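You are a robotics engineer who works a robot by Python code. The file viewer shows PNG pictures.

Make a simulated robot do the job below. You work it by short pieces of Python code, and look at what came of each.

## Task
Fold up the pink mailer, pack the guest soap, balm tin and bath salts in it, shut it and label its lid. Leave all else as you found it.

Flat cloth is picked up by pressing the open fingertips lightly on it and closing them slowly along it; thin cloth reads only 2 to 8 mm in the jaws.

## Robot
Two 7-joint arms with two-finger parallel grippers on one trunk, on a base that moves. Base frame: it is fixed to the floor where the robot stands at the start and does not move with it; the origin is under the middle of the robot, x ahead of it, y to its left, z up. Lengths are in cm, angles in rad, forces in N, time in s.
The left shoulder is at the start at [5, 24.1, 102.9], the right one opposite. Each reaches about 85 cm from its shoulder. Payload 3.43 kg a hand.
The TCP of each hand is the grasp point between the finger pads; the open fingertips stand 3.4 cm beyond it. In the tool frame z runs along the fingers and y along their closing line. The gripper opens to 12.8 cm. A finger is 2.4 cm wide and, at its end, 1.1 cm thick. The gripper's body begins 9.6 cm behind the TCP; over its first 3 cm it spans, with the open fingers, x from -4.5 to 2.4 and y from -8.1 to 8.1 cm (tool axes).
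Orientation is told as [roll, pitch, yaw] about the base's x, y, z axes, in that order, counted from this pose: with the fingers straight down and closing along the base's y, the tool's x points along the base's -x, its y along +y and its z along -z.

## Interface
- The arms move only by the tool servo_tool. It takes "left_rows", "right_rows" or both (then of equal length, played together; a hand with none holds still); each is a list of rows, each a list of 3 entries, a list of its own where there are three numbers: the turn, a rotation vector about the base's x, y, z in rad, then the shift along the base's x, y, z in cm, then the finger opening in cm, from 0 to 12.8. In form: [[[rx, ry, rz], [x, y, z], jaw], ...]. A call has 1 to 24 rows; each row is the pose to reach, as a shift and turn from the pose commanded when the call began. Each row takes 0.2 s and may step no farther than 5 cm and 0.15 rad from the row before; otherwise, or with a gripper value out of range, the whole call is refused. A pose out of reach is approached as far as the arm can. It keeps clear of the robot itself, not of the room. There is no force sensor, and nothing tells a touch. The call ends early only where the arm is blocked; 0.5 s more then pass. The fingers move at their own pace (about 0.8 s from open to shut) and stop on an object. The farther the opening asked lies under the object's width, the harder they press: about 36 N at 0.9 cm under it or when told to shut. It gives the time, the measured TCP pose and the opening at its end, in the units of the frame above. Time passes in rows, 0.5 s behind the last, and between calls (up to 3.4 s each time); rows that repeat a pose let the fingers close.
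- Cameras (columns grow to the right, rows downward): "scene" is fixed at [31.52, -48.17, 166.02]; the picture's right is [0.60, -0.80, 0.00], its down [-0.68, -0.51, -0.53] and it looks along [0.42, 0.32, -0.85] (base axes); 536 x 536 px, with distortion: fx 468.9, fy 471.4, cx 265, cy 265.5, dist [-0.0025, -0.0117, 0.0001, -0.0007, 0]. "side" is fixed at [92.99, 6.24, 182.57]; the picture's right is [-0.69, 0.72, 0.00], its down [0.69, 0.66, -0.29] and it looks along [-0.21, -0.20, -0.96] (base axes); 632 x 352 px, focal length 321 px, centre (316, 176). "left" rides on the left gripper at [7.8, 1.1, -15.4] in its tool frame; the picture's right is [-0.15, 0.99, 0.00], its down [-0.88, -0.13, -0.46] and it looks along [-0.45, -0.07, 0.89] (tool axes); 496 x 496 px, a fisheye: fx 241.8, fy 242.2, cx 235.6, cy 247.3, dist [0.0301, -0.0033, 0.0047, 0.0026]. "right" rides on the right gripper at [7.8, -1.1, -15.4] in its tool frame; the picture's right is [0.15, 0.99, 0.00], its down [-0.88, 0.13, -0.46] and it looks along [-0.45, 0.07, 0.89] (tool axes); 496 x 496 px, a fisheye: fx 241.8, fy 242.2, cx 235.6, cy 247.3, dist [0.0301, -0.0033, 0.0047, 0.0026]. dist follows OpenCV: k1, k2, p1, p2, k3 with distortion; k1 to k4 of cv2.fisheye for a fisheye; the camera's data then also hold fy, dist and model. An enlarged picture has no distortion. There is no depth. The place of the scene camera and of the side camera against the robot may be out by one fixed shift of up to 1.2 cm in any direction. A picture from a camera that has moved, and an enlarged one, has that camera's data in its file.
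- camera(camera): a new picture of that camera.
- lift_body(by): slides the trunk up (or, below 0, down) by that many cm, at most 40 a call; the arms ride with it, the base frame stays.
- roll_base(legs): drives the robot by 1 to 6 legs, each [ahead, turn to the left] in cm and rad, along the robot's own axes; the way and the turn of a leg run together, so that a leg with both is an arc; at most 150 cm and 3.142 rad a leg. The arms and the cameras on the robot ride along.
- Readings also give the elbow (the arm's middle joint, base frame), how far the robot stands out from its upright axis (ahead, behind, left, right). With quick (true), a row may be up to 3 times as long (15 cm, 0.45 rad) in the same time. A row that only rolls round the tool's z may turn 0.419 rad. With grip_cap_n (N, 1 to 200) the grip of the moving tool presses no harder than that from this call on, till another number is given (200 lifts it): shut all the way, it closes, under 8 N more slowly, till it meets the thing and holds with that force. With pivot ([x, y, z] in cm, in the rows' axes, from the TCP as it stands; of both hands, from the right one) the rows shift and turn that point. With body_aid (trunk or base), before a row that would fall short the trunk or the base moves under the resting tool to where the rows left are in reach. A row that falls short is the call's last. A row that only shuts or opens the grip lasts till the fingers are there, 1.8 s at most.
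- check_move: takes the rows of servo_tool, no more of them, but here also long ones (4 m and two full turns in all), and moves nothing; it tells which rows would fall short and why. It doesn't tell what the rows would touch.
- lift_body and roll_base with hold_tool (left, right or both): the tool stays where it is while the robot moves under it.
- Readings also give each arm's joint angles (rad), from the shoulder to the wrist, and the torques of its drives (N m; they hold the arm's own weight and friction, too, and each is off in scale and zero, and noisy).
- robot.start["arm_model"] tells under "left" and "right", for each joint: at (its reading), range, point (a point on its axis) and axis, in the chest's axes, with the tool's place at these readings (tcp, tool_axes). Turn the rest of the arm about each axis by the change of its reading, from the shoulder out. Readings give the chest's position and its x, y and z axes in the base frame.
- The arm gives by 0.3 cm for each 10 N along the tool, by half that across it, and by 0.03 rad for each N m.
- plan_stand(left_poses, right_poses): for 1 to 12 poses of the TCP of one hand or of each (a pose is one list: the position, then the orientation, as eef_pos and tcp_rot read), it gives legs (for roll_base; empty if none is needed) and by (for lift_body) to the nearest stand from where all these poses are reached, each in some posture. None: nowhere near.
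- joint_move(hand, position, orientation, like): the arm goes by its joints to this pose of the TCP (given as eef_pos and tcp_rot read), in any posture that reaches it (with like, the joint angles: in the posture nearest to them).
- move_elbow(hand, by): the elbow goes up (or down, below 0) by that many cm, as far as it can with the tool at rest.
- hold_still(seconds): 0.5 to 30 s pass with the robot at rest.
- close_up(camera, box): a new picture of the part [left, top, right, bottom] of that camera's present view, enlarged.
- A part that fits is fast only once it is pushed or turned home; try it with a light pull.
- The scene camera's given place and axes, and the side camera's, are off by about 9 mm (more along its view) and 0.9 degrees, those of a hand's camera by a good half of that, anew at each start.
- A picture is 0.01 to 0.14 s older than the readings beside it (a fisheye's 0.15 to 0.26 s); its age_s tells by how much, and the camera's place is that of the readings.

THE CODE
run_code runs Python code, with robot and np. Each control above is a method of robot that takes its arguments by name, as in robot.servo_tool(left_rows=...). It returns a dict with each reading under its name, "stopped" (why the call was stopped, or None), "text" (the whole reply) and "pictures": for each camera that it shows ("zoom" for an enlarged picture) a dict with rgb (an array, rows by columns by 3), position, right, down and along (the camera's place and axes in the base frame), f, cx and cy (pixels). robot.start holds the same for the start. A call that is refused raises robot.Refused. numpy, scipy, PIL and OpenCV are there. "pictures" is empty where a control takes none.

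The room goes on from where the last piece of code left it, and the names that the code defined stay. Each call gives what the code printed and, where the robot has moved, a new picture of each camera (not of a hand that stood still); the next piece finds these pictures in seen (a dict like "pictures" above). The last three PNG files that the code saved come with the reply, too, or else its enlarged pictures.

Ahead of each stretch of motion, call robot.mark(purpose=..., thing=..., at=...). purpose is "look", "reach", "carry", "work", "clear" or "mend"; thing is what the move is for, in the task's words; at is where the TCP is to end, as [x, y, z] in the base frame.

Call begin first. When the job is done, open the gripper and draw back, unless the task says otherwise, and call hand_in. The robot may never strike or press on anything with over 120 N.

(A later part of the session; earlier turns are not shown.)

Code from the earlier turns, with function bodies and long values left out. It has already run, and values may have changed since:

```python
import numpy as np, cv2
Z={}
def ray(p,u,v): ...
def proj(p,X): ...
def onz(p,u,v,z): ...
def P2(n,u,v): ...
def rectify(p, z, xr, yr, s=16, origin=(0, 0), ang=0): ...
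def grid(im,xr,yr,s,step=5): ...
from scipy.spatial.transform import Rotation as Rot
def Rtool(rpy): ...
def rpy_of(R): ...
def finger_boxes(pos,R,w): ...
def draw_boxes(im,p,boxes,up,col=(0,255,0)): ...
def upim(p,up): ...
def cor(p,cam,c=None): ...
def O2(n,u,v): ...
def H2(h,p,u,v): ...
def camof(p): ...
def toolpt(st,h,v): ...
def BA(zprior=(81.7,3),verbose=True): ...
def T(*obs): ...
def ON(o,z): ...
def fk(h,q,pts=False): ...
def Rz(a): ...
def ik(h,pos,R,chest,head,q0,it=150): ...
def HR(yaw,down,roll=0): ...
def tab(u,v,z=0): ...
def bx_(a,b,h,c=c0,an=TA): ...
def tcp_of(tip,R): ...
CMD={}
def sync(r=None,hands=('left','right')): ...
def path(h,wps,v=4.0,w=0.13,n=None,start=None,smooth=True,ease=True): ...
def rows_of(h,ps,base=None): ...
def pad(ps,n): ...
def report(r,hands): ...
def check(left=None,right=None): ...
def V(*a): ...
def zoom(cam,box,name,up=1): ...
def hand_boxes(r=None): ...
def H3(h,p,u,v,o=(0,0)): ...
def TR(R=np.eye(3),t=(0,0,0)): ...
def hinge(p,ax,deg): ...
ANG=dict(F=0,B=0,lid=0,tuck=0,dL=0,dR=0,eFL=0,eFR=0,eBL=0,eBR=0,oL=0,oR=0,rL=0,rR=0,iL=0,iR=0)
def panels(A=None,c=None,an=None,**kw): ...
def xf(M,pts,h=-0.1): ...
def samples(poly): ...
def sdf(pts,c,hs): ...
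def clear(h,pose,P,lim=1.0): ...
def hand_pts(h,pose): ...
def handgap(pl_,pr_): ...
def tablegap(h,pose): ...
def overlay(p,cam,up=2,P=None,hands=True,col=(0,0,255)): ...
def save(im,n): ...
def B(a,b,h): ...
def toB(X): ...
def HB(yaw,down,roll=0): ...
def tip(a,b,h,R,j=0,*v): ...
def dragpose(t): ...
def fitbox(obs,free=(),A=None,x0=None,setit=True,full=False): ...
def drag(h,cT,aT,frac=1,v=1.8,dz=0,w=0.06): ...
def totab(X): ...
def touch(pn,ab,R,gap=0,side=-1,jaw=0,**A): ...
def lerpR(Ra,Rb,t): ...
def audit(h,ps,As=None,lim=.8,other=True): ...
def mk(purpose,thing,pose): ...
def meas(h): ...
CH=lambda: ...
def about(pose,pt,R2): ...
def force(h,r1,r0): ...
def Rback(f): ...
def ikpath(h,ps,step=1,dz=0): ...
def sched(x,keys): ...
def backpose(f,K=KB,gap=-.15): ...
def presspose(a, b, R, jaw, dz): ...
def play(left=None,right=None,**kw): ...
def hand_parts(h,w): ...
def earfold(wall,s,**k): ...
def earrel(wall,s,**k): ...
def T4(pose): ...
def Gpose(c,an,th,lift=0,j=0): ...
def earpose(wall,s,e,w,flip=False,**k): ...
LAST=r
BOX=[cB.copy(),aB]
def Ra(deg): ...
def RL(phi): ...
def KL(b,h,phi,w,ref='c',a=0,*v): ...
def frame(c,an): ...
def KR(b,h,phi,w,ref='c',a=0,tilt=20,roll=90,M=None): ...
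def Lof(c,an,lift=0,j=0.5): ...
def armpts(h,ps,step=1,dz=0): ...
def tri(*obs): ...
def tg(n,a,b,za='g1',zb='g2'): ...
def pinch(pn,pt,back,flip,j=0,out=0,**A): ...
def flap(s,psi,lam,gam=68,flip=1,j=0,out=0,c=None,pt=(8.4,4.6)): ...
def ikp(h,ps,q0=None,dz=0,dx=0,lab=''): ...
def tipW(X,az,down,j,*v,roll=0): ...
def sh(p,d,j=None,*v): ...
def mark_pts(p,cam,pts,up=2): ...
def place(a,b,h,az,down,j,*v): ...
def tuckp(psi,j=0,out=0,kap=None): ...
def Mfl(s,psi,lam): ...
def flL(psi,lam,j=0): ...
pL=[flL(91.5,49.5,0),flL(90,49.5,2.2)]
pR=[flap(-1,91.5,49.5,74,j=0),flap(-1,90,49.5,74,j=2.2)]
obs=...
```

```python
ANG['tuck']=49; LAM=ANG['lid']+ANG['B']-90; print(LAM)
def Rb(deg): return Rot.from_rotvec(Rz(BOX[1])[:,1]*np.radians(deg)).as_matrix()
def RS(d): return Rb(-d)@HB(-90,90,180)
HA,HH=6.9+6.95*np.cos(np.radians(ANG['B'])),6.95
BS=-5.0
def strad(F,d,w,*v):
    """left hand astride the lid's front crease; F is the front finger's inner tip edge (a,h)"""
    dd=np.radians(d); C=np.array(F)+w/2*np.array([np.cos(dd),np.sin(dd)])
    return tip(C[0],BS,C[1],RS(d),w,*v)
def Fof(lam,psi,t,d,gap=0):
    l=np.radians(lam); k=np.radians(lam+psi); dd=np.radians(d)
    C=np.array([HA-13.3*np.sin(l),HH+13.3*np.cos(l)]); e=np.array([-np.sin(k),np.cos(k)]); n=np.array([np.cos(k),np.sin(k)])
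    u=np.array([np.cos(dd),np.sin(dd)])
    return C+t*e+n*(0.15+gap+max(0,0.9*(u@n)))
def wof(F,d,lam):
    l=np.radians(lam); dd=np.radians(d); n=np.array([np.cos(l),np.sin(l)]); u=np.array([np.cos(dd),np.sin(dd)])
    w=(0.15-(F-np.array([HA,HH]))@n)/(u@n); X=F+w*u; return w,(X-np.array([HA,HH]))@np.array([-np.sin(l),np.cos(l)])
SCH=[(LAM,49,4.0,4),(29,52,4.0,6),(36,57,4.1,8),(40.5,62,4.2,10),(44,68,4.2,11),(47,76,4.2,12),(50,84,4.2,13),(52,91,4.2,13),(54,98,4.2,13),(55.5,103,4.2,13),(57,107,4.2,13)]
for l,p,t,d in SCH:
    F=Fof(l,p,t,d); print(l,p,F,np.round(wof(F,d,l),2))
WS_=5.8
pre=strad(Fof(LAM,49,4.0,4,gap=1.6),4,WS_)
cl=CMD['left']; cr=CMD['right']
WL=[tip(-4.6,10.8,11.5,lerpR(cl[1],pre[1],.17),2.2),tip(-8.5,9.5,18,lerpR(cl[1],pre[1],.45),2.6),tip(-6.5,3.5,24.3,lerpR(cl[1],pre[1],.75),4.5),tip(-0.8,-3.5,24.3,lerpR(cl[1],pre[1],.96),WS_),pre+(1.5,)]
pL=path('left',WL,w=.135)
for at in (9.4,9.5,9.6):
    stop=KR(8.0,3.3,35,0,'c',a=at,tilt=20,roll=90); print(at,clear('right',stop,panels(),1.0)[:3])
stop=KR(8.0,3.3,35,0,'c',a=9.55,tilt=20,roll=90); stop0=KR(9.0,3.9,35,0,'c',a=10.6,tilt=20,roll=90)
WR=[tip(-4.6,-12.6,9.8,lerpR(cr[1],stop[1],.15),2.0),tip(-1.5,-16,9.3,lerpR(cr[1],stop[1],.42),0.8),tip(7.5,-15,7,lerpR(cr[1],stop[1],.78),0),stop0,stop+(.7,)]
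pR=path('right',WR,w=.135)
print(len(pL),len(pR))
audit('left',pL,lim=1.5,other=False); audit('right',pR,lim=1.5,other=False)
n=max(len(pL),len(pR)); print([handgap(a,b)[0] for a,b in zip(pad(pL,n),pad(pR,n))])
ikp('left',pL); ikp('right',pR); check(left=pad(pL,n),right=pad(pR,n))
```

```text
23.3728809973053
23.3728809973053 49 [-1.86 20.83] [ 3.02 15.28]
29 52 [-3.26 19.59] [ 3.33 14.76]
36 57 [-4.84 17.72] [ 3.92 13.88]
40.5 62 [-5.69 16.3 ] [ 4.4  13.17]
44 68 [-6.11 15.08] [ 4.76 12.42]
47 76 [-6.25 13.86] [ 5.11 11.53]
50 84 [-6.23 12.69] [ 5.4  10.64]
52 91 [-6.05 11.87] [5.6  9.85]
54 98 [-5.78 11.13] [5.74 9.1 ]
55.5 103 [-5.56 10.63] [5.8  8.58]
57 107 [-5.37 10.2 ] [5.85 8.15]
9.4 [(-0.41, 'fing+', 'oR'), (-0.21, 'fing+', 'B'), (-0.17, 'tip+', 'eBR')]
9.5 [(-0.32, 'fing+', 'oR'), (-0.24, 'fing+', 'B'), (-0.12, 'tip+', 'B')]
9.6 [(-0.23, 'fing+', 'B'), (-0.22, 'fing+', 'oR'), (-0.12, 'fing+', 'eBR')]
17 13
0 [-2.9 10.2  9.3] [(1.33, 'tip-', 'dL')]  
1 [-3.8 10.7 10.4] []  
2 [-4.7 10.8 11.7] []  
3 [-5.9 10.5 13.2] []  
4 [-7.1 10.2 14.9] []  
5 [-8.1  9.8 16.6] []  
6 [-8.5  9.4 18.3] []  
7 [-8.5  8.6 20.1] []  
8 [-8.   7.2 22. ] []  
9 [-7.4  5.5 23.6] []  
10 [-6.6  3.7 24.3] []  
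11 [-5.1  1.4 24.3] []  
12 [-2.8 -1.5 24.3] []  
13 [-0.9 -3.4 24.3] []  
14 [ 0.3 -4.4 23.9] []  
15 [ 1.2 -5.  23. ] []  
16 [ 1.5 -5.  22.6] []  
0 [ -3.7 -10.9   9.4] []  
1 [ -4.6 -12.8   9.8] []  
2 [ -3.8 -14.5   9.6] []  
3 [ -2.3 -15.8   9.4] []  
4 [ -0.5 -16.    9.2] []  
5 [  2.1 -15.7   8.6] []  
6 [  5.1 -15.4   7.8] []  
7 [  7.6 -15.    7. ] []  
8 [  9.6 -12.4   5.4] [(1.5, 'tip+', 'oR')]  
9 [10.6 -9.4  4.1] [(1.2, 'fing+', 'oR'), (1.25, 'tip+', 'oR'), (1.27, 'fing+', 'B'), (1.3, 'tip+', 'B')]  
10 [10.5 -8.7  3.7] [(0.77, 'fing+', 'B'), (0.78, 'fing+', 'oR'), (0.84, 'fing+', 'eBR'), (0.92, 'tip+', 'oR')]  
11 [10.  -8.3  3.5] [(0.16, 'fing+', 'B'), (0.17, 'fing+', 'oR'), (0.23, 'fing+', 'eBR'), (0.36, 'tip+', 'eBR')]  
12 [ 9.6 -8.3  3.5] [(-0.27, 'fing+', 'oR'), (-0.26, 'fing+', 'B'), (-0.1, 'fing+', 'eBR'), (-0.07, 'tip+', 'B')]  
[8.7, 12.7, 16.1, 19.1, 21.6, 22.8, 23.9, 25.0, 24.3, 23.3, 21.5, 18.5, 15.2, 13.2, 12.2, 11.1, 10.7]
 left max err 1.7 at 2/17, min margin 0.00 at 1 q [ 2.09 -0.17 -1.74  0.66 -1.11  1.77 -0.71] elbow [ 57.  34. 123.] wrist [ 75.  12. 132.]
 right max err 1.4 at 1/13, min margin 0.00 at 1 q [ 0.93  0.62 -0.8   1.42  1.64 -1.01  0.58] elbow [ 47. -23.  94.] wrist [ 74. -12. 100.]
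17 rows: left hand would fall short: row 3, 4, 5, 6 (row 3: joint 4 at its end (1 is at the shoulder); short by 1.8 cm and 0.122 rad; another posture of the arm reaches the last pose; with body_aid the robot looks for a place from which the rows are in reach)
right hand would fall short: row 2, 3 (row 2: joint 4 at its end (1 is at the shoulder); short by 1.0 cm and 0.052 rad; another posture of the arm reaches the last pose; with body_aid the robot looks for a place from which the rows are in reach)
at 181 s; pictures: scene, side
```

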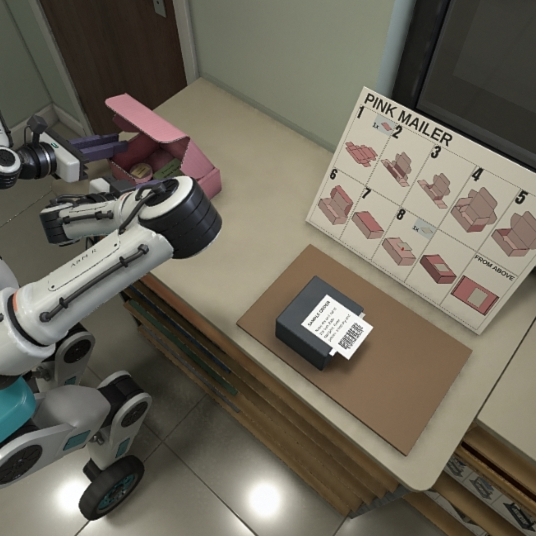

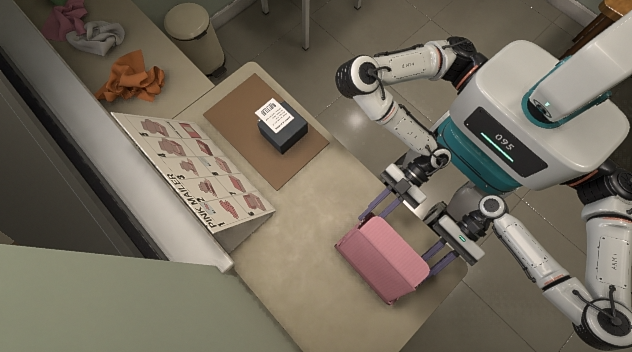

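```python
DL=13
pre=strad(Fof(LAM,49,4.0,DL,gap=1.5),DL,WS_)
R1=Rb(22)@cl[1]
WL=[tip(-3.8,10.3,10.3,R1,2.2),tip(-7.3,10.3,16.5,lerpR(R1,pre[1],.36),2.6),tip(-6.8,4.5,23.6,lerpR(R1,pre[1],.70),4.3),tip(-1.0,-3.5,24.3,lerpR(R1,pre[1],.96),WS_),pre+(1.5,)]
pL=path('left',WL,w=.135)
stop=KR(8.0,3.3,35,0,'c',a=9.82,tilt=20,roll=90); stop0=KR(9.0,3.9,35,0,'c',a=10.8,tilt=20,roll=90)
R2=Rb(17)@cr[1]
WR=[tip(-3.8,-11.2,9.6,R2,2.1),tip(-2.5,-15,9.5,lerpR(R2,stop[1],.28),1.0),tip(7.3,-15,7,lerpR(R2,stop[1],.72),0),stop0,stop+(.7,)]
pR=path('right',WR,w=.135)
print(len(pL),len(pR))
audit('left',pL,lim=1.5,other=False); audit('right',pR,lim=1.5,other=False)
n=max(len(pL),len(pR)); print([handgap(a,b)[0] for a,b in zip(pad(pL,n),pad(pR,n))])
ikp('left',pL); ikp('right',pR); check(left=pad(pL,n),right=pad(pR,n))
```

```text
18 14
0 [-2.5 10.   8.9] [(1.14, 'tip-', 'oL'), (1.14, 'tip-', 'rL'), (1.15, 'tip-', 'dL'), (1.36, 'tip-', 'iL')]  
1 [-3.  10.1  9.4] [(1.33, 'tip-', 'dL')]  
2 [-3.6 10.3 10. ] []  
3 [-4.2 10.3 11. ] []  
4 [-5.1 10.3 12.3] []  
5 [-6.1 10.3 13.7] []  
6 [-7.  10.3 15.2] []  
7 [-7.3 10.3 16.8] []  
8 [-7.4  9.6 18.7] []  
9 [-7.3  8.2 20.8] []  
10 [-7.1  6.4 22.6] []  
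11 [-6.8  4.6 23.6] []  
12 [-5.7  2.1 23.9] []  
13 [-3.5 -0.9 24.2] []  
14 [-1.4 -3.2 24.3] []  
15 [-0.  -4.3 24.1] []  
16 [ 1.1 -4.9 23.4] []  
17 [ 1.5 -5.  23. ] []  
0 [-2.9 -9.8  9.1] [(1.32, 'tip-', 'oR'), (1.32, 'tip-', 'rR'), (1.4, 'tip-', 'dR')]  
1 [ -3.6 -10.5   9.6] []  
2 [ -3.8 -11.4   9.6] []  
3 [ -3.4 -13.3   9.5] []  
4 [ -2.6 -14.9   9.5] []  
5 [ -1.  -15.3   9.3] []  
6 [  2.  -15.4   8.6] []  
7 [  5.2 -15.3   7.7] []  
8 [  7.7 -14.8   6.8] []  
9 [  9.7 -12.2   5.3] []  
10 [10.8 -9.5  4.2] [(1.4, 'fing+', 'oR'), (1.45, 'tip+', 'oR'), (1.46, 'fing+', 'B'), (1.5, 'tip+', 'B')]  
11 [10.7 -8.7  3.8] [(0.98, 'fing+', 'B'), (1.0, 'fing+', 'oR'), (1.05, 'fing+', 'eBR'), (1.14, 'tip+', 'oR')]  
12 [10.3 -8.3  3.5] [(0.4, 'fing+', 'B'), (0.41, 'fing+', 'oR'), (0.46, 'fing+', 'eBR'), (0.6, 'tip+', 'eBR')]  
13 [ 9.8 -8.3  3.5] [(-0.03, 'fing+', 'B'), (-0.01, 'fing+', 'oR'), (0.04, 'fing+', 'eBR'), (0.18, 'tip+', 'B')]  
[6.4, 7.2, 8.7, 12.1, 15.5, 17.9, 21.2, 23.9, 25.0, 24.1, 23.3, 22.0, 19.4, 16.1, 13.8, 12.7, 11.7, 11.3]
 left max err 0.0 at 8/18, min margin 0.08 at 0 q [ 2.14 -0.05 -1.72  0.98 -1.2   1.63 -0.54] elbow [ 57.  38. 125.] wrist [ 71.  12. 132.]
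 right max err 0.0 at 4/14, min margin 0.12 at 0 q [ 0.94  0.61 -0.8   1.41  1.64 -1.01  0.57] elbow [ 47. -23.  94.] wrist [ 74. -12. 100.]
18 rows: every row is in reach
at 181 s; pictures: scene, side
```

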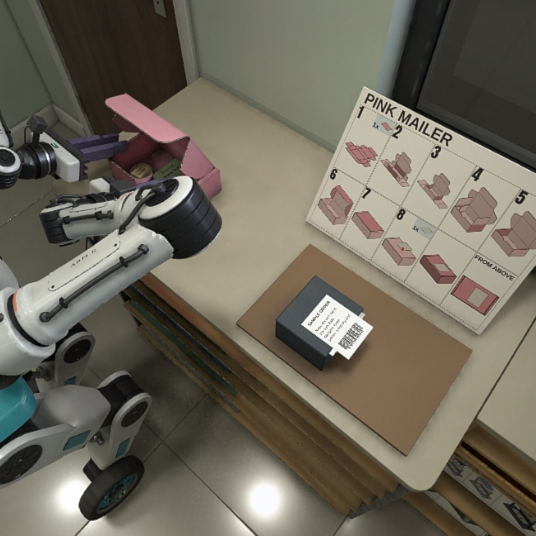

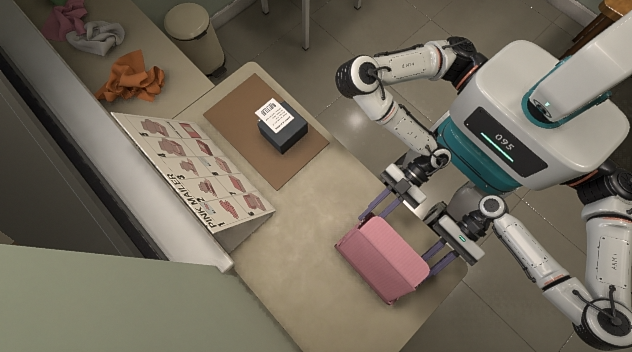

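```python
mk('reach','tuck flap and lid of the mailer',pre); rb=LAST
r=play(left=pL,right=pR)
zoom('left',[140,130,340,310],'zl'); save(overlay(Z['zl'],'left',2),'a')
zoom('side',[310,190,440,320],'zs'); save(overlay(Z['zs'],'side',2),'b')
zoom('right',[170,90,400,310],'zr'); save(overlay(Z['zr'],'right',2),'c')
```

```text
t 185.4 rows 18
left tcp [ 76.3   11.85 108.45] dev [-0.02  0.04 -0.17] rotdev [ 0.2 -0.  -0.3] w 5.82 q [ 2.05 -0.04 -1.55  0.98 -1.37  1.72 -0.52] tq [12.52  3.99  2.92 -2.31 -0.17 -0.37  0.05]
right tcp [83.83  5.15 87.6 ] dev [-0.   -0.2  -0.01] rotdev [ 0.1 -0.   0. ] w 0.01 q [ 1.42  0.76 -1.62  1.4   2.3  -0.63  0.34] tq [13.37  0.57  6.31  1.48  0.63  0.32 -0.08]
at 185 s; pictures: scene, right, left, side, b.png, zr.png, c.png
```

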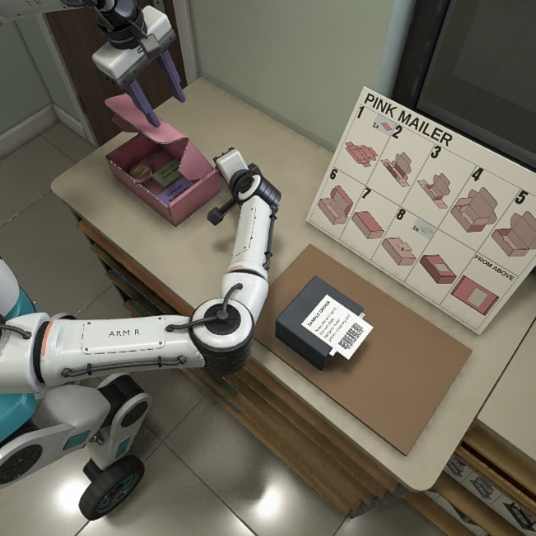

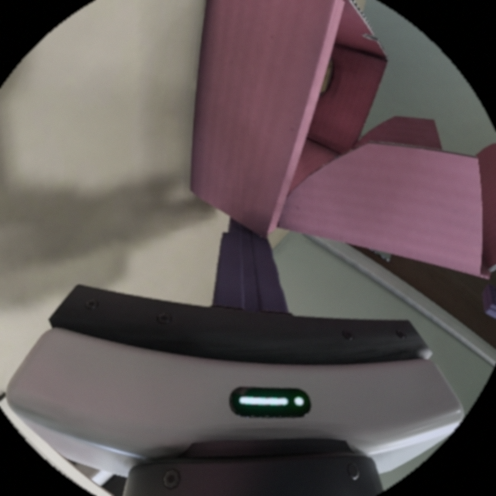

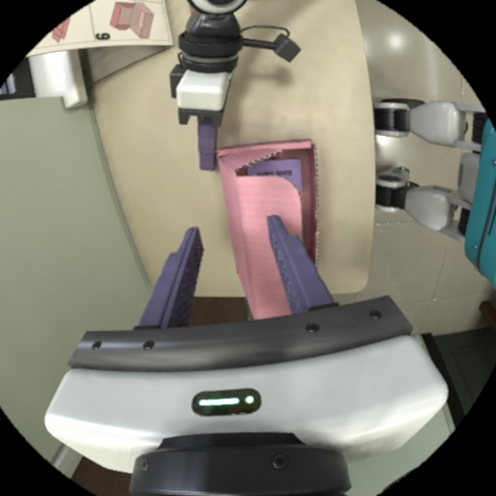

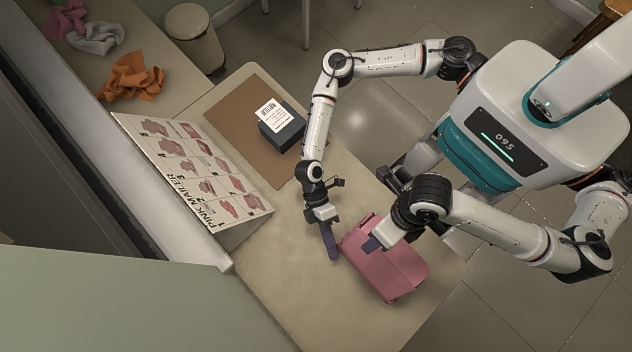

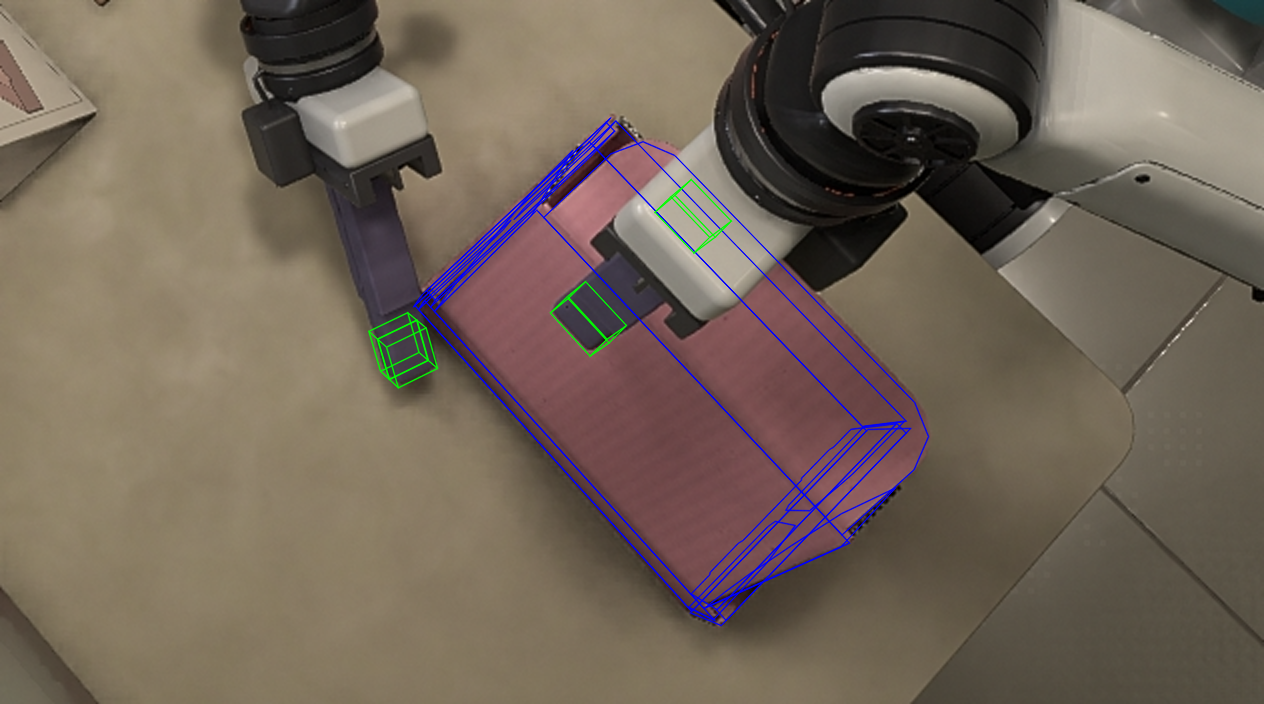

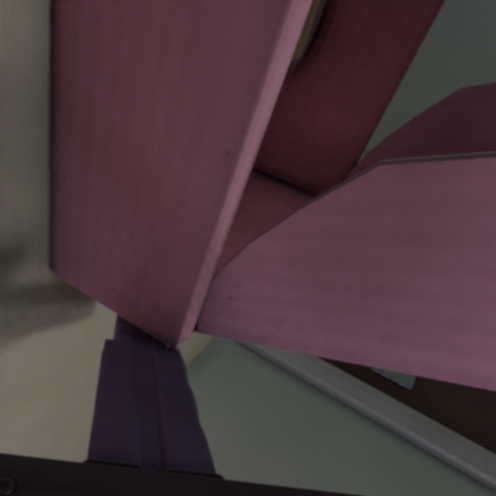

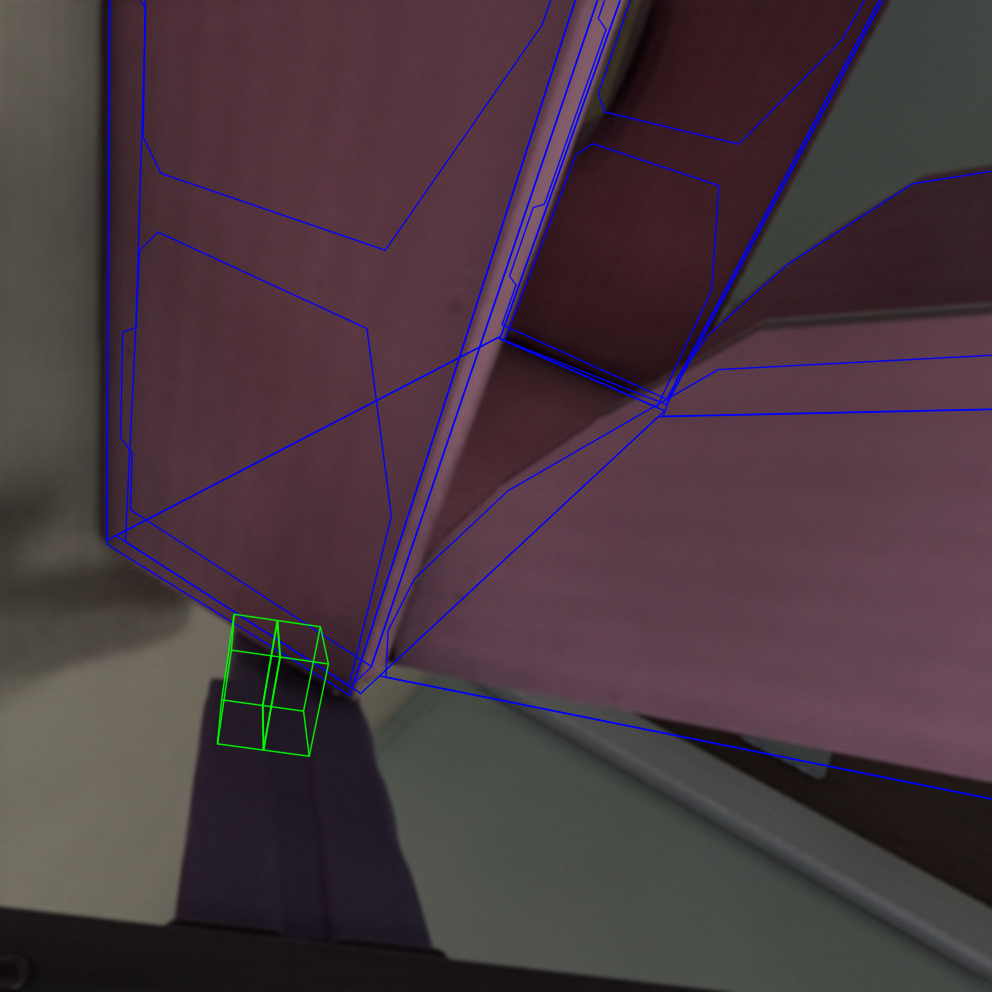

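```python
zoom('scene',[90,85,240,235],'zc'); save(upim(Z['zc'],2),'a'); save(upim(Z['zs'],2),'b'); save(upim(Z['zl'],2),'c')
```

```text
at 185 s; pictures: a.png, b.png, c.png
```

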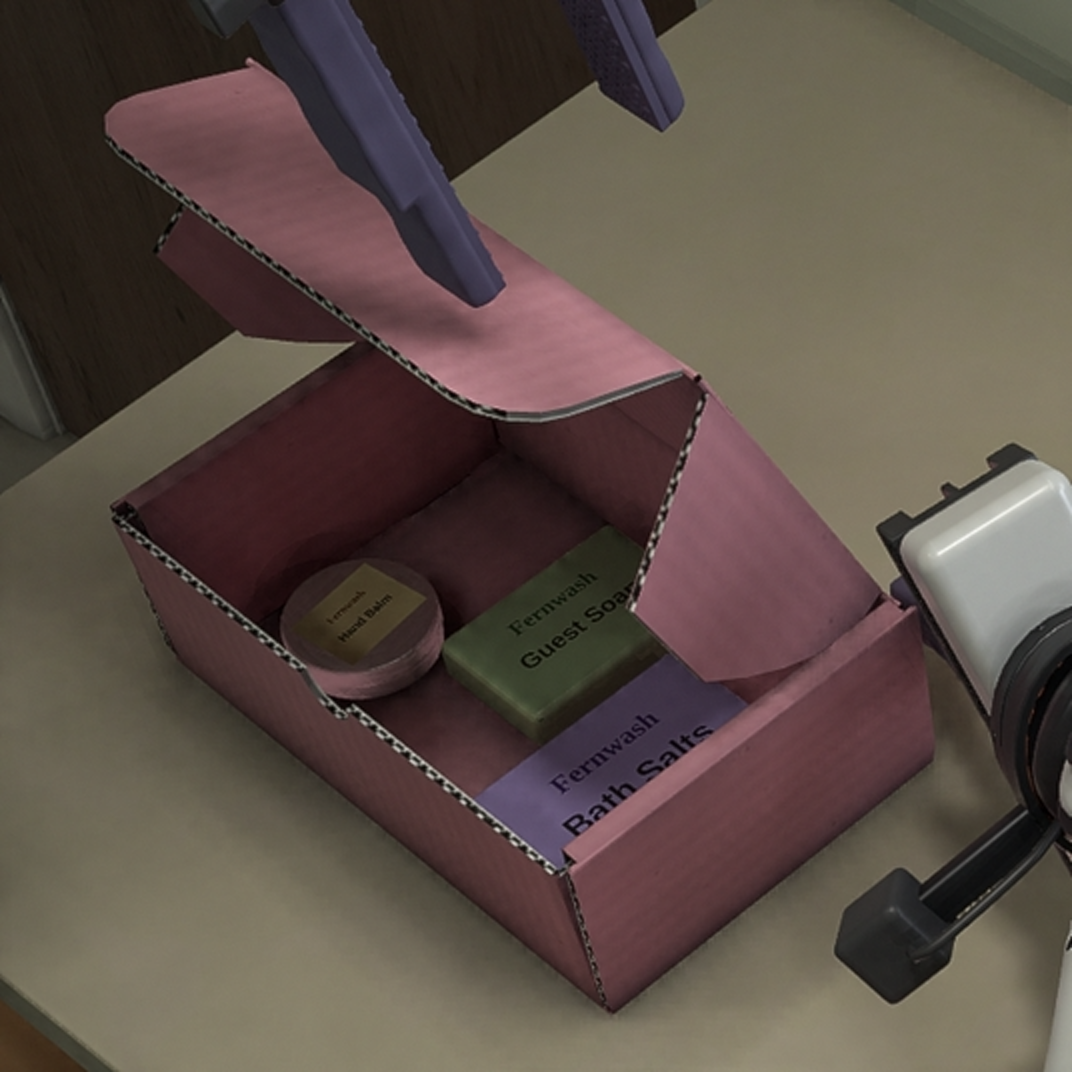

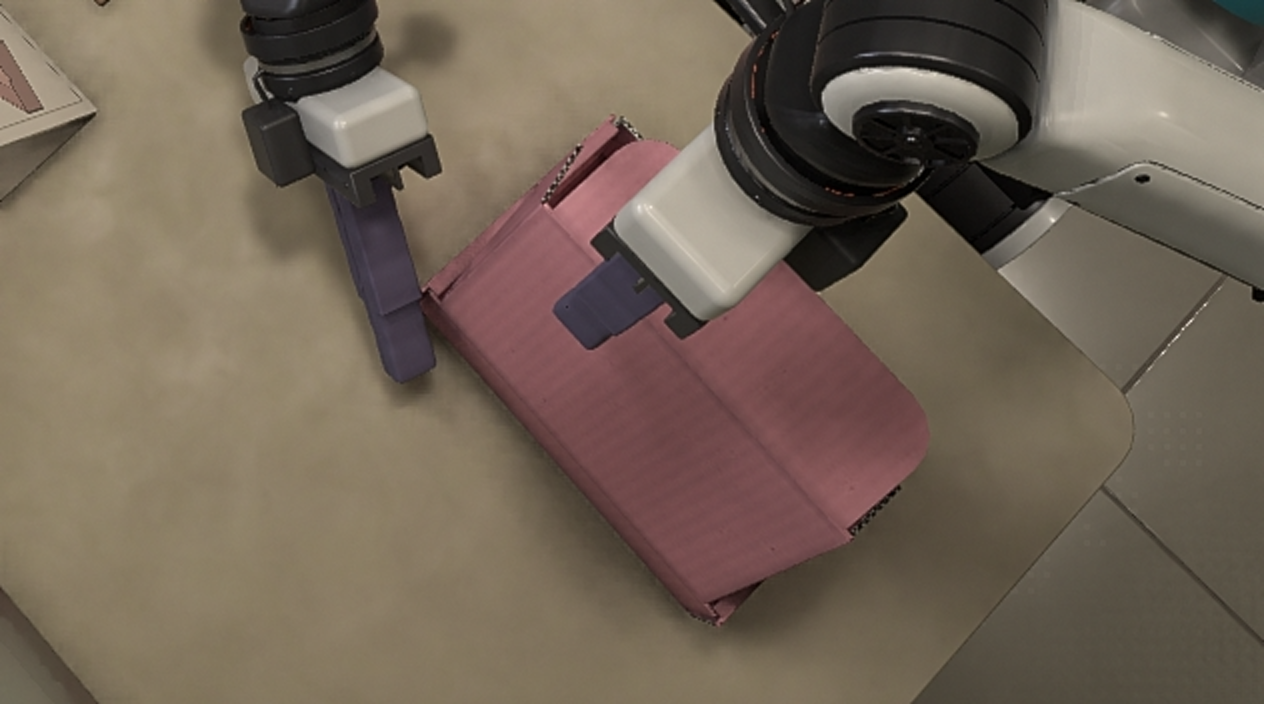

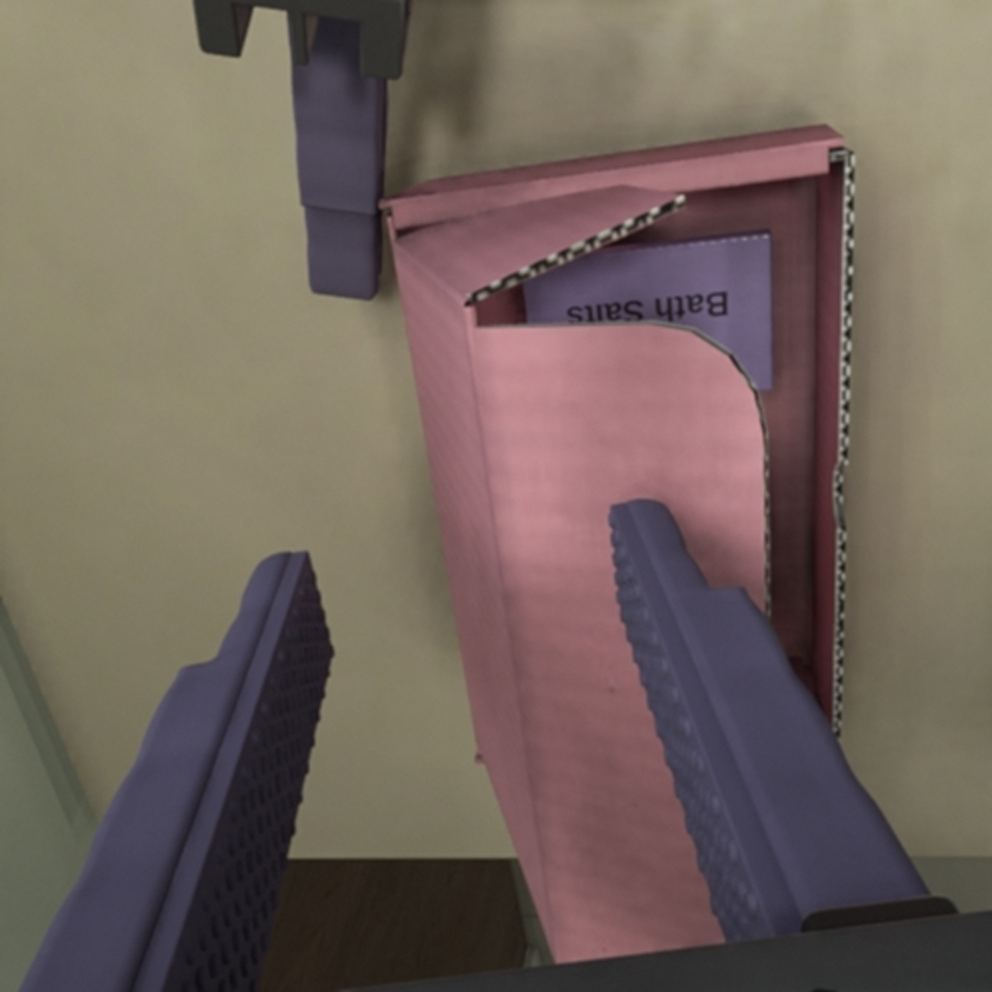

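```python
obs=[('oR',(-7,-17.65,-.1),O2('zc',571,868)),('oR',(-7,-10.8,-.1),O2('zc',610,1010)),('oR',(7,-17.65,-.1),O2('zc',914,607)),('oR',(7,-10.8,-.1),O2('zc',932,760)),('oL',(-7,17.65,-.1),O2('zc',113,507)),('F',(-13.8,10.5,-.1),O2('zc',115,520)),('F',(-13.8,-10.5,-.1),O2('zc',561,872)),
('lid',(27.15,-9.75,-.1),O2('zc',699,379)),('lid',(27.15,9.75,-.1),O2('zc',249,62)),('dR',(24.35,-15.75,-.1),O2('zc',632,607)),('dL',(24.35,15.75,-.1),O2('zc',158,251)),('tuck',(33.45,-7.3,-.1),O2('zc',482,411)),
('oR',(-7,-17.65,-.1),O2('zs',614,116)),('oR',(7,-17.65,-.1),O2('zs',424,291)),('oL',(7,17.65,-.1),O2('zs',722,624)),('lid',(27.15,9.75,-.1),O2('zs',852,539)),('lid',(27.15,-9.75,-.1),O2('zs',543,205)),
('oR',(7,-17.65,-.1),O2('zl',381,205)),('oR',(-7,-17.65,-.1),O2('zl',843,141)),('F',(-13.8,-10.5,-.1),O2('zl',850,152)),('lid',(27.15,-9.75,-.1),O2('zl',468,306)),('dR',(24.35,-15.75,-.1),O2('zl',684,198)),('tuck',(33.45,-7.3,-.1),O2('zl',764,425))]
fitbox(obs,('lid','dL','dR','tuck','F'))
LAM=ANG['lid']+ANG['B']-90
SCH=[(LAM,49.5,4.0),(26,50.5,4.0),(29.5,52,4.0),(33,54.5,4.0),(36.5,57.5,4.1),(40.5,62,4.2),(44,68,4.2),(47,76,4.2),(50,84,4.2),(52,91,4.2),(53.5,97,4.2),(55,102,4.2),(56,106,4.2)]
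pA=[strad(Fof(l,p,t,DL),DL,WS_) for l,p,t in SCH]
print(wof(Fof(56,106,4.2,DL),DL,56),[handgap(p,CMD['right'])[0] for p in pA[::4]])
mk('work','tuck flap and lid of the mailer',pA[-1]); rb=LAST
r=play(left=pA)
print(force('left',r,rb),force('right',r,rb))
ANG.update(lid=56+90-ANG['B'],tuck=106,dL=89,dR=89)
zoom('scene',[90,100,240,235],'zc'); save(overlay(Z['zc'],'scene',2),'a')
zoom('left',[140,130,340,310],'zl'); save(overlay(Z['zl'],'left',2),'b')
zoom('right',[230,0,450,240],'zr'); save(overlay(Z['zr'],'right',2),'c')
```

```text
box [75.93 16.95 82.28] yaw -4.69  {'lid': np.float64(25.3), 'dL': np.float64(78.2), 'dR': np.float64(82.9), 'tuck': np.float64(49.4), 'F': np.float64(87.9)} res [0.17 0.11 0.04 0.17 0.11 0.07 0.09 0.13 0.06 0.09 0.07 0.57 0.1  0.1
 0.12 0.16 0.13 0.07 0.09 0.11 0.21 0.17 0.3 ]
(np.float64(5.781942057518188), np.float64(8.343237358755562)) [10.2, 8.7, 8.2, 8.0]
t 188.5 rows 13
left tcp [71.94 12.06 96.58] dev [-0.26 -0.18 -0.1 ] rotdev [-0.1  0.3 -0.2] w 5.92 q [ 1.92  0.09 -1.66  1.43 -1.44  1.52 -0.23] tq [10.77  3.32  2.8  -3.74 -1.06 -0.53  0.04]
right tcp [83.86  5.17 87.52] dev [ 0.03 -0.18 -0.09] rotdev [ 0.2  0.  -0.1] w 0.01 q [ 1.47  0.76 -1.68  1.4   2.35 -0.61  0.32] tq [13.42 -0.82  5.82  3.09  0.95 -0.38 -0.14]
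[ 3.66 -0.85 -2.3 ] [-2.84  1.57  0.31]
at 189 s; pictures: scene, left, side, b.png, zr.png, c.png
```

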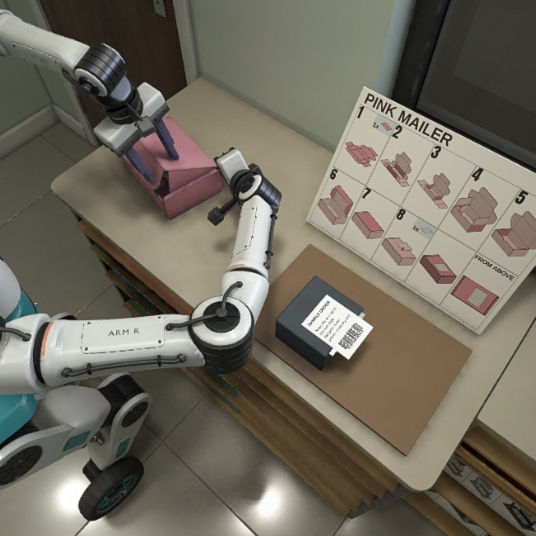

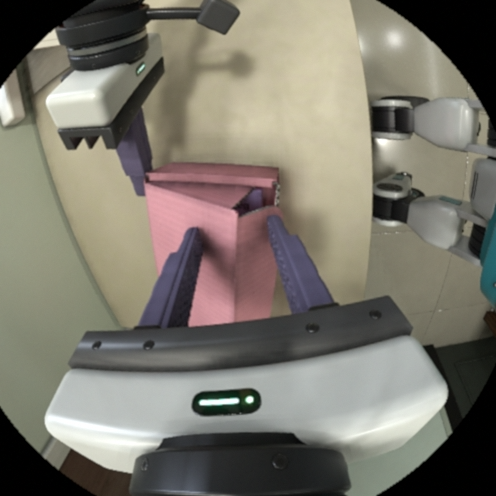

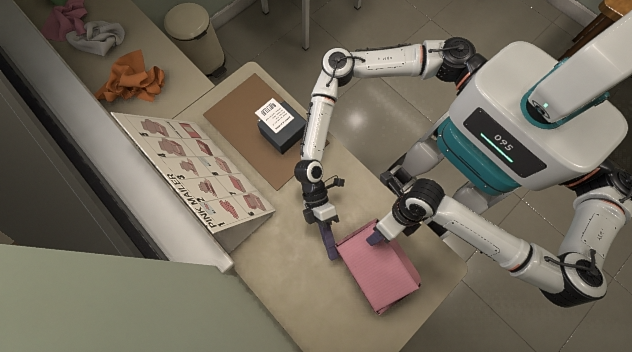

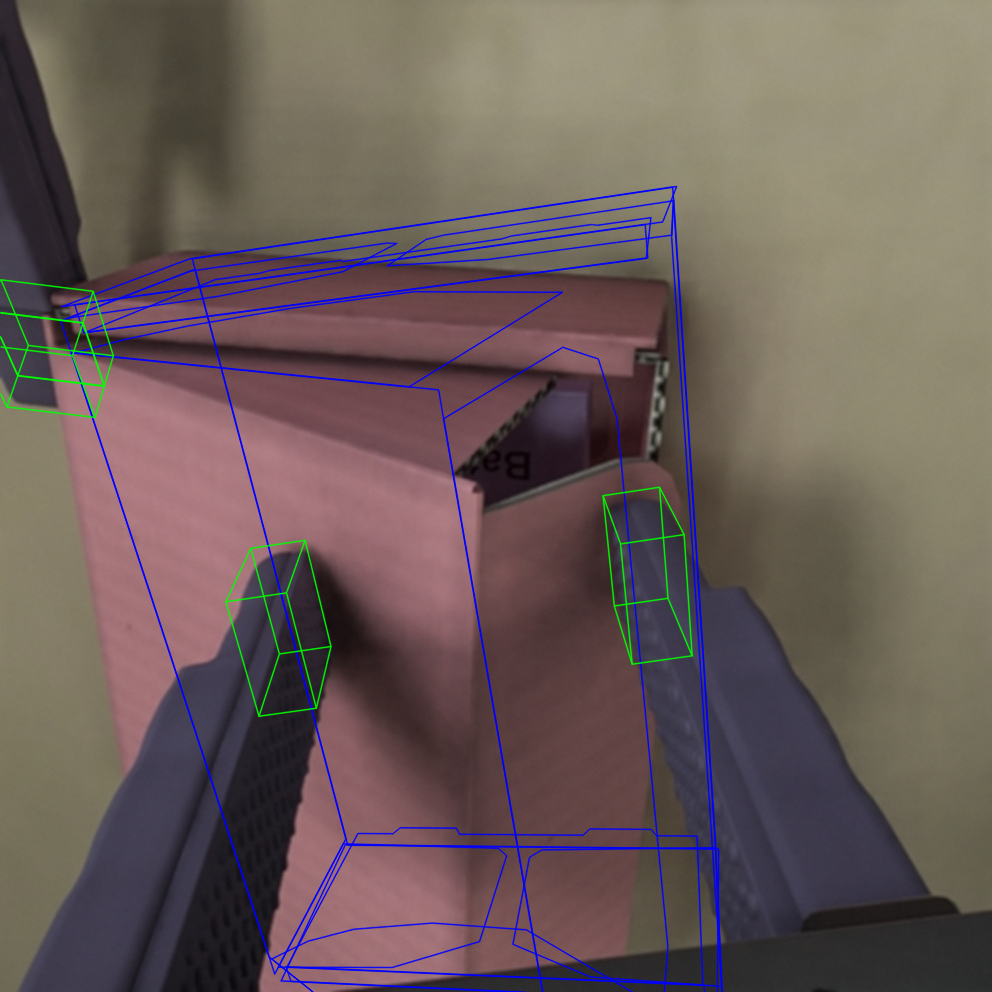

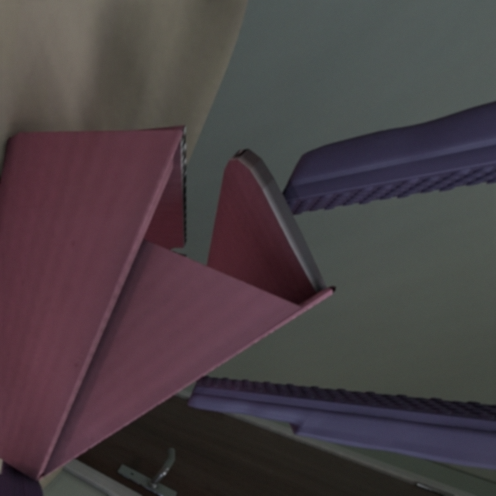

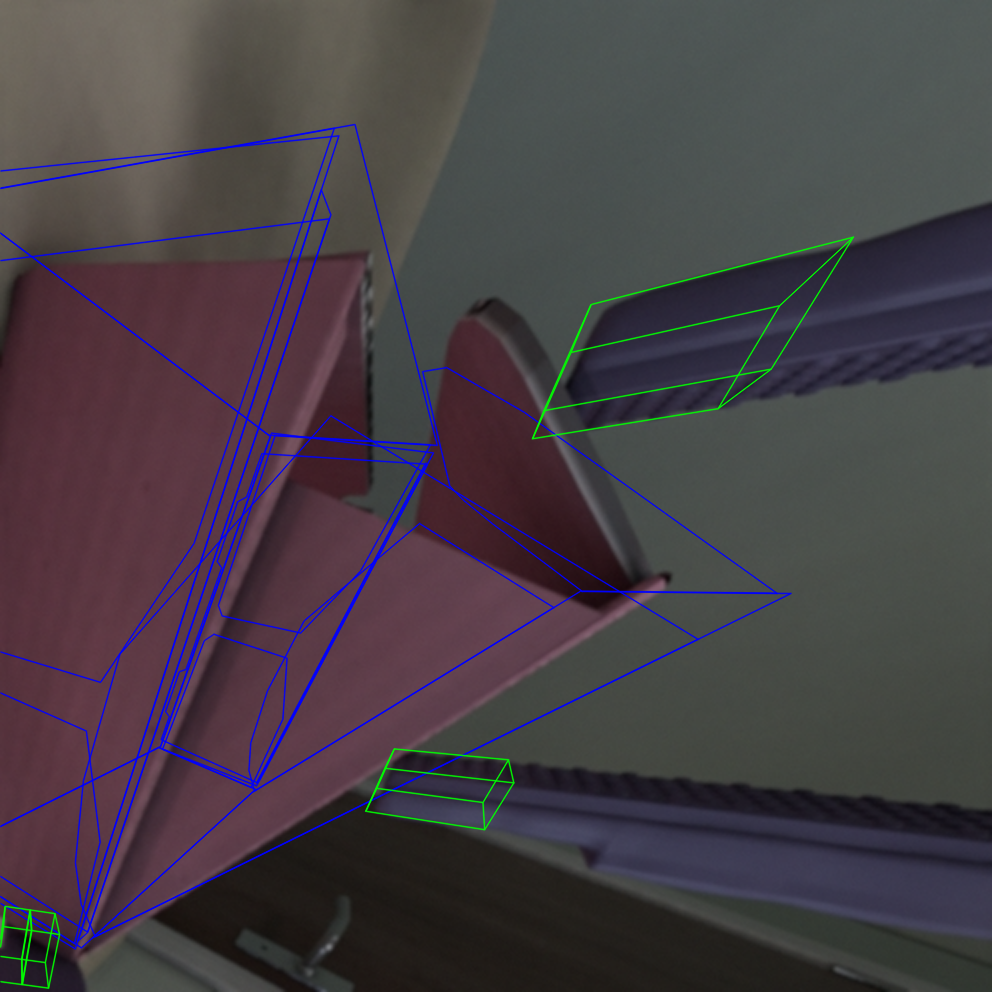

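```python
zoom('side',[320,200,440,325],'zs'); zoom('scene',[105,110,235,230],'zc')
save(upim(Z['zc'],2),'a'); save(upim(Z['zs'],2),'b'); save(upim(Z['zl'],2),'c')
```

```text
at 189 s; pictures: a.png, b.png, c.png
```

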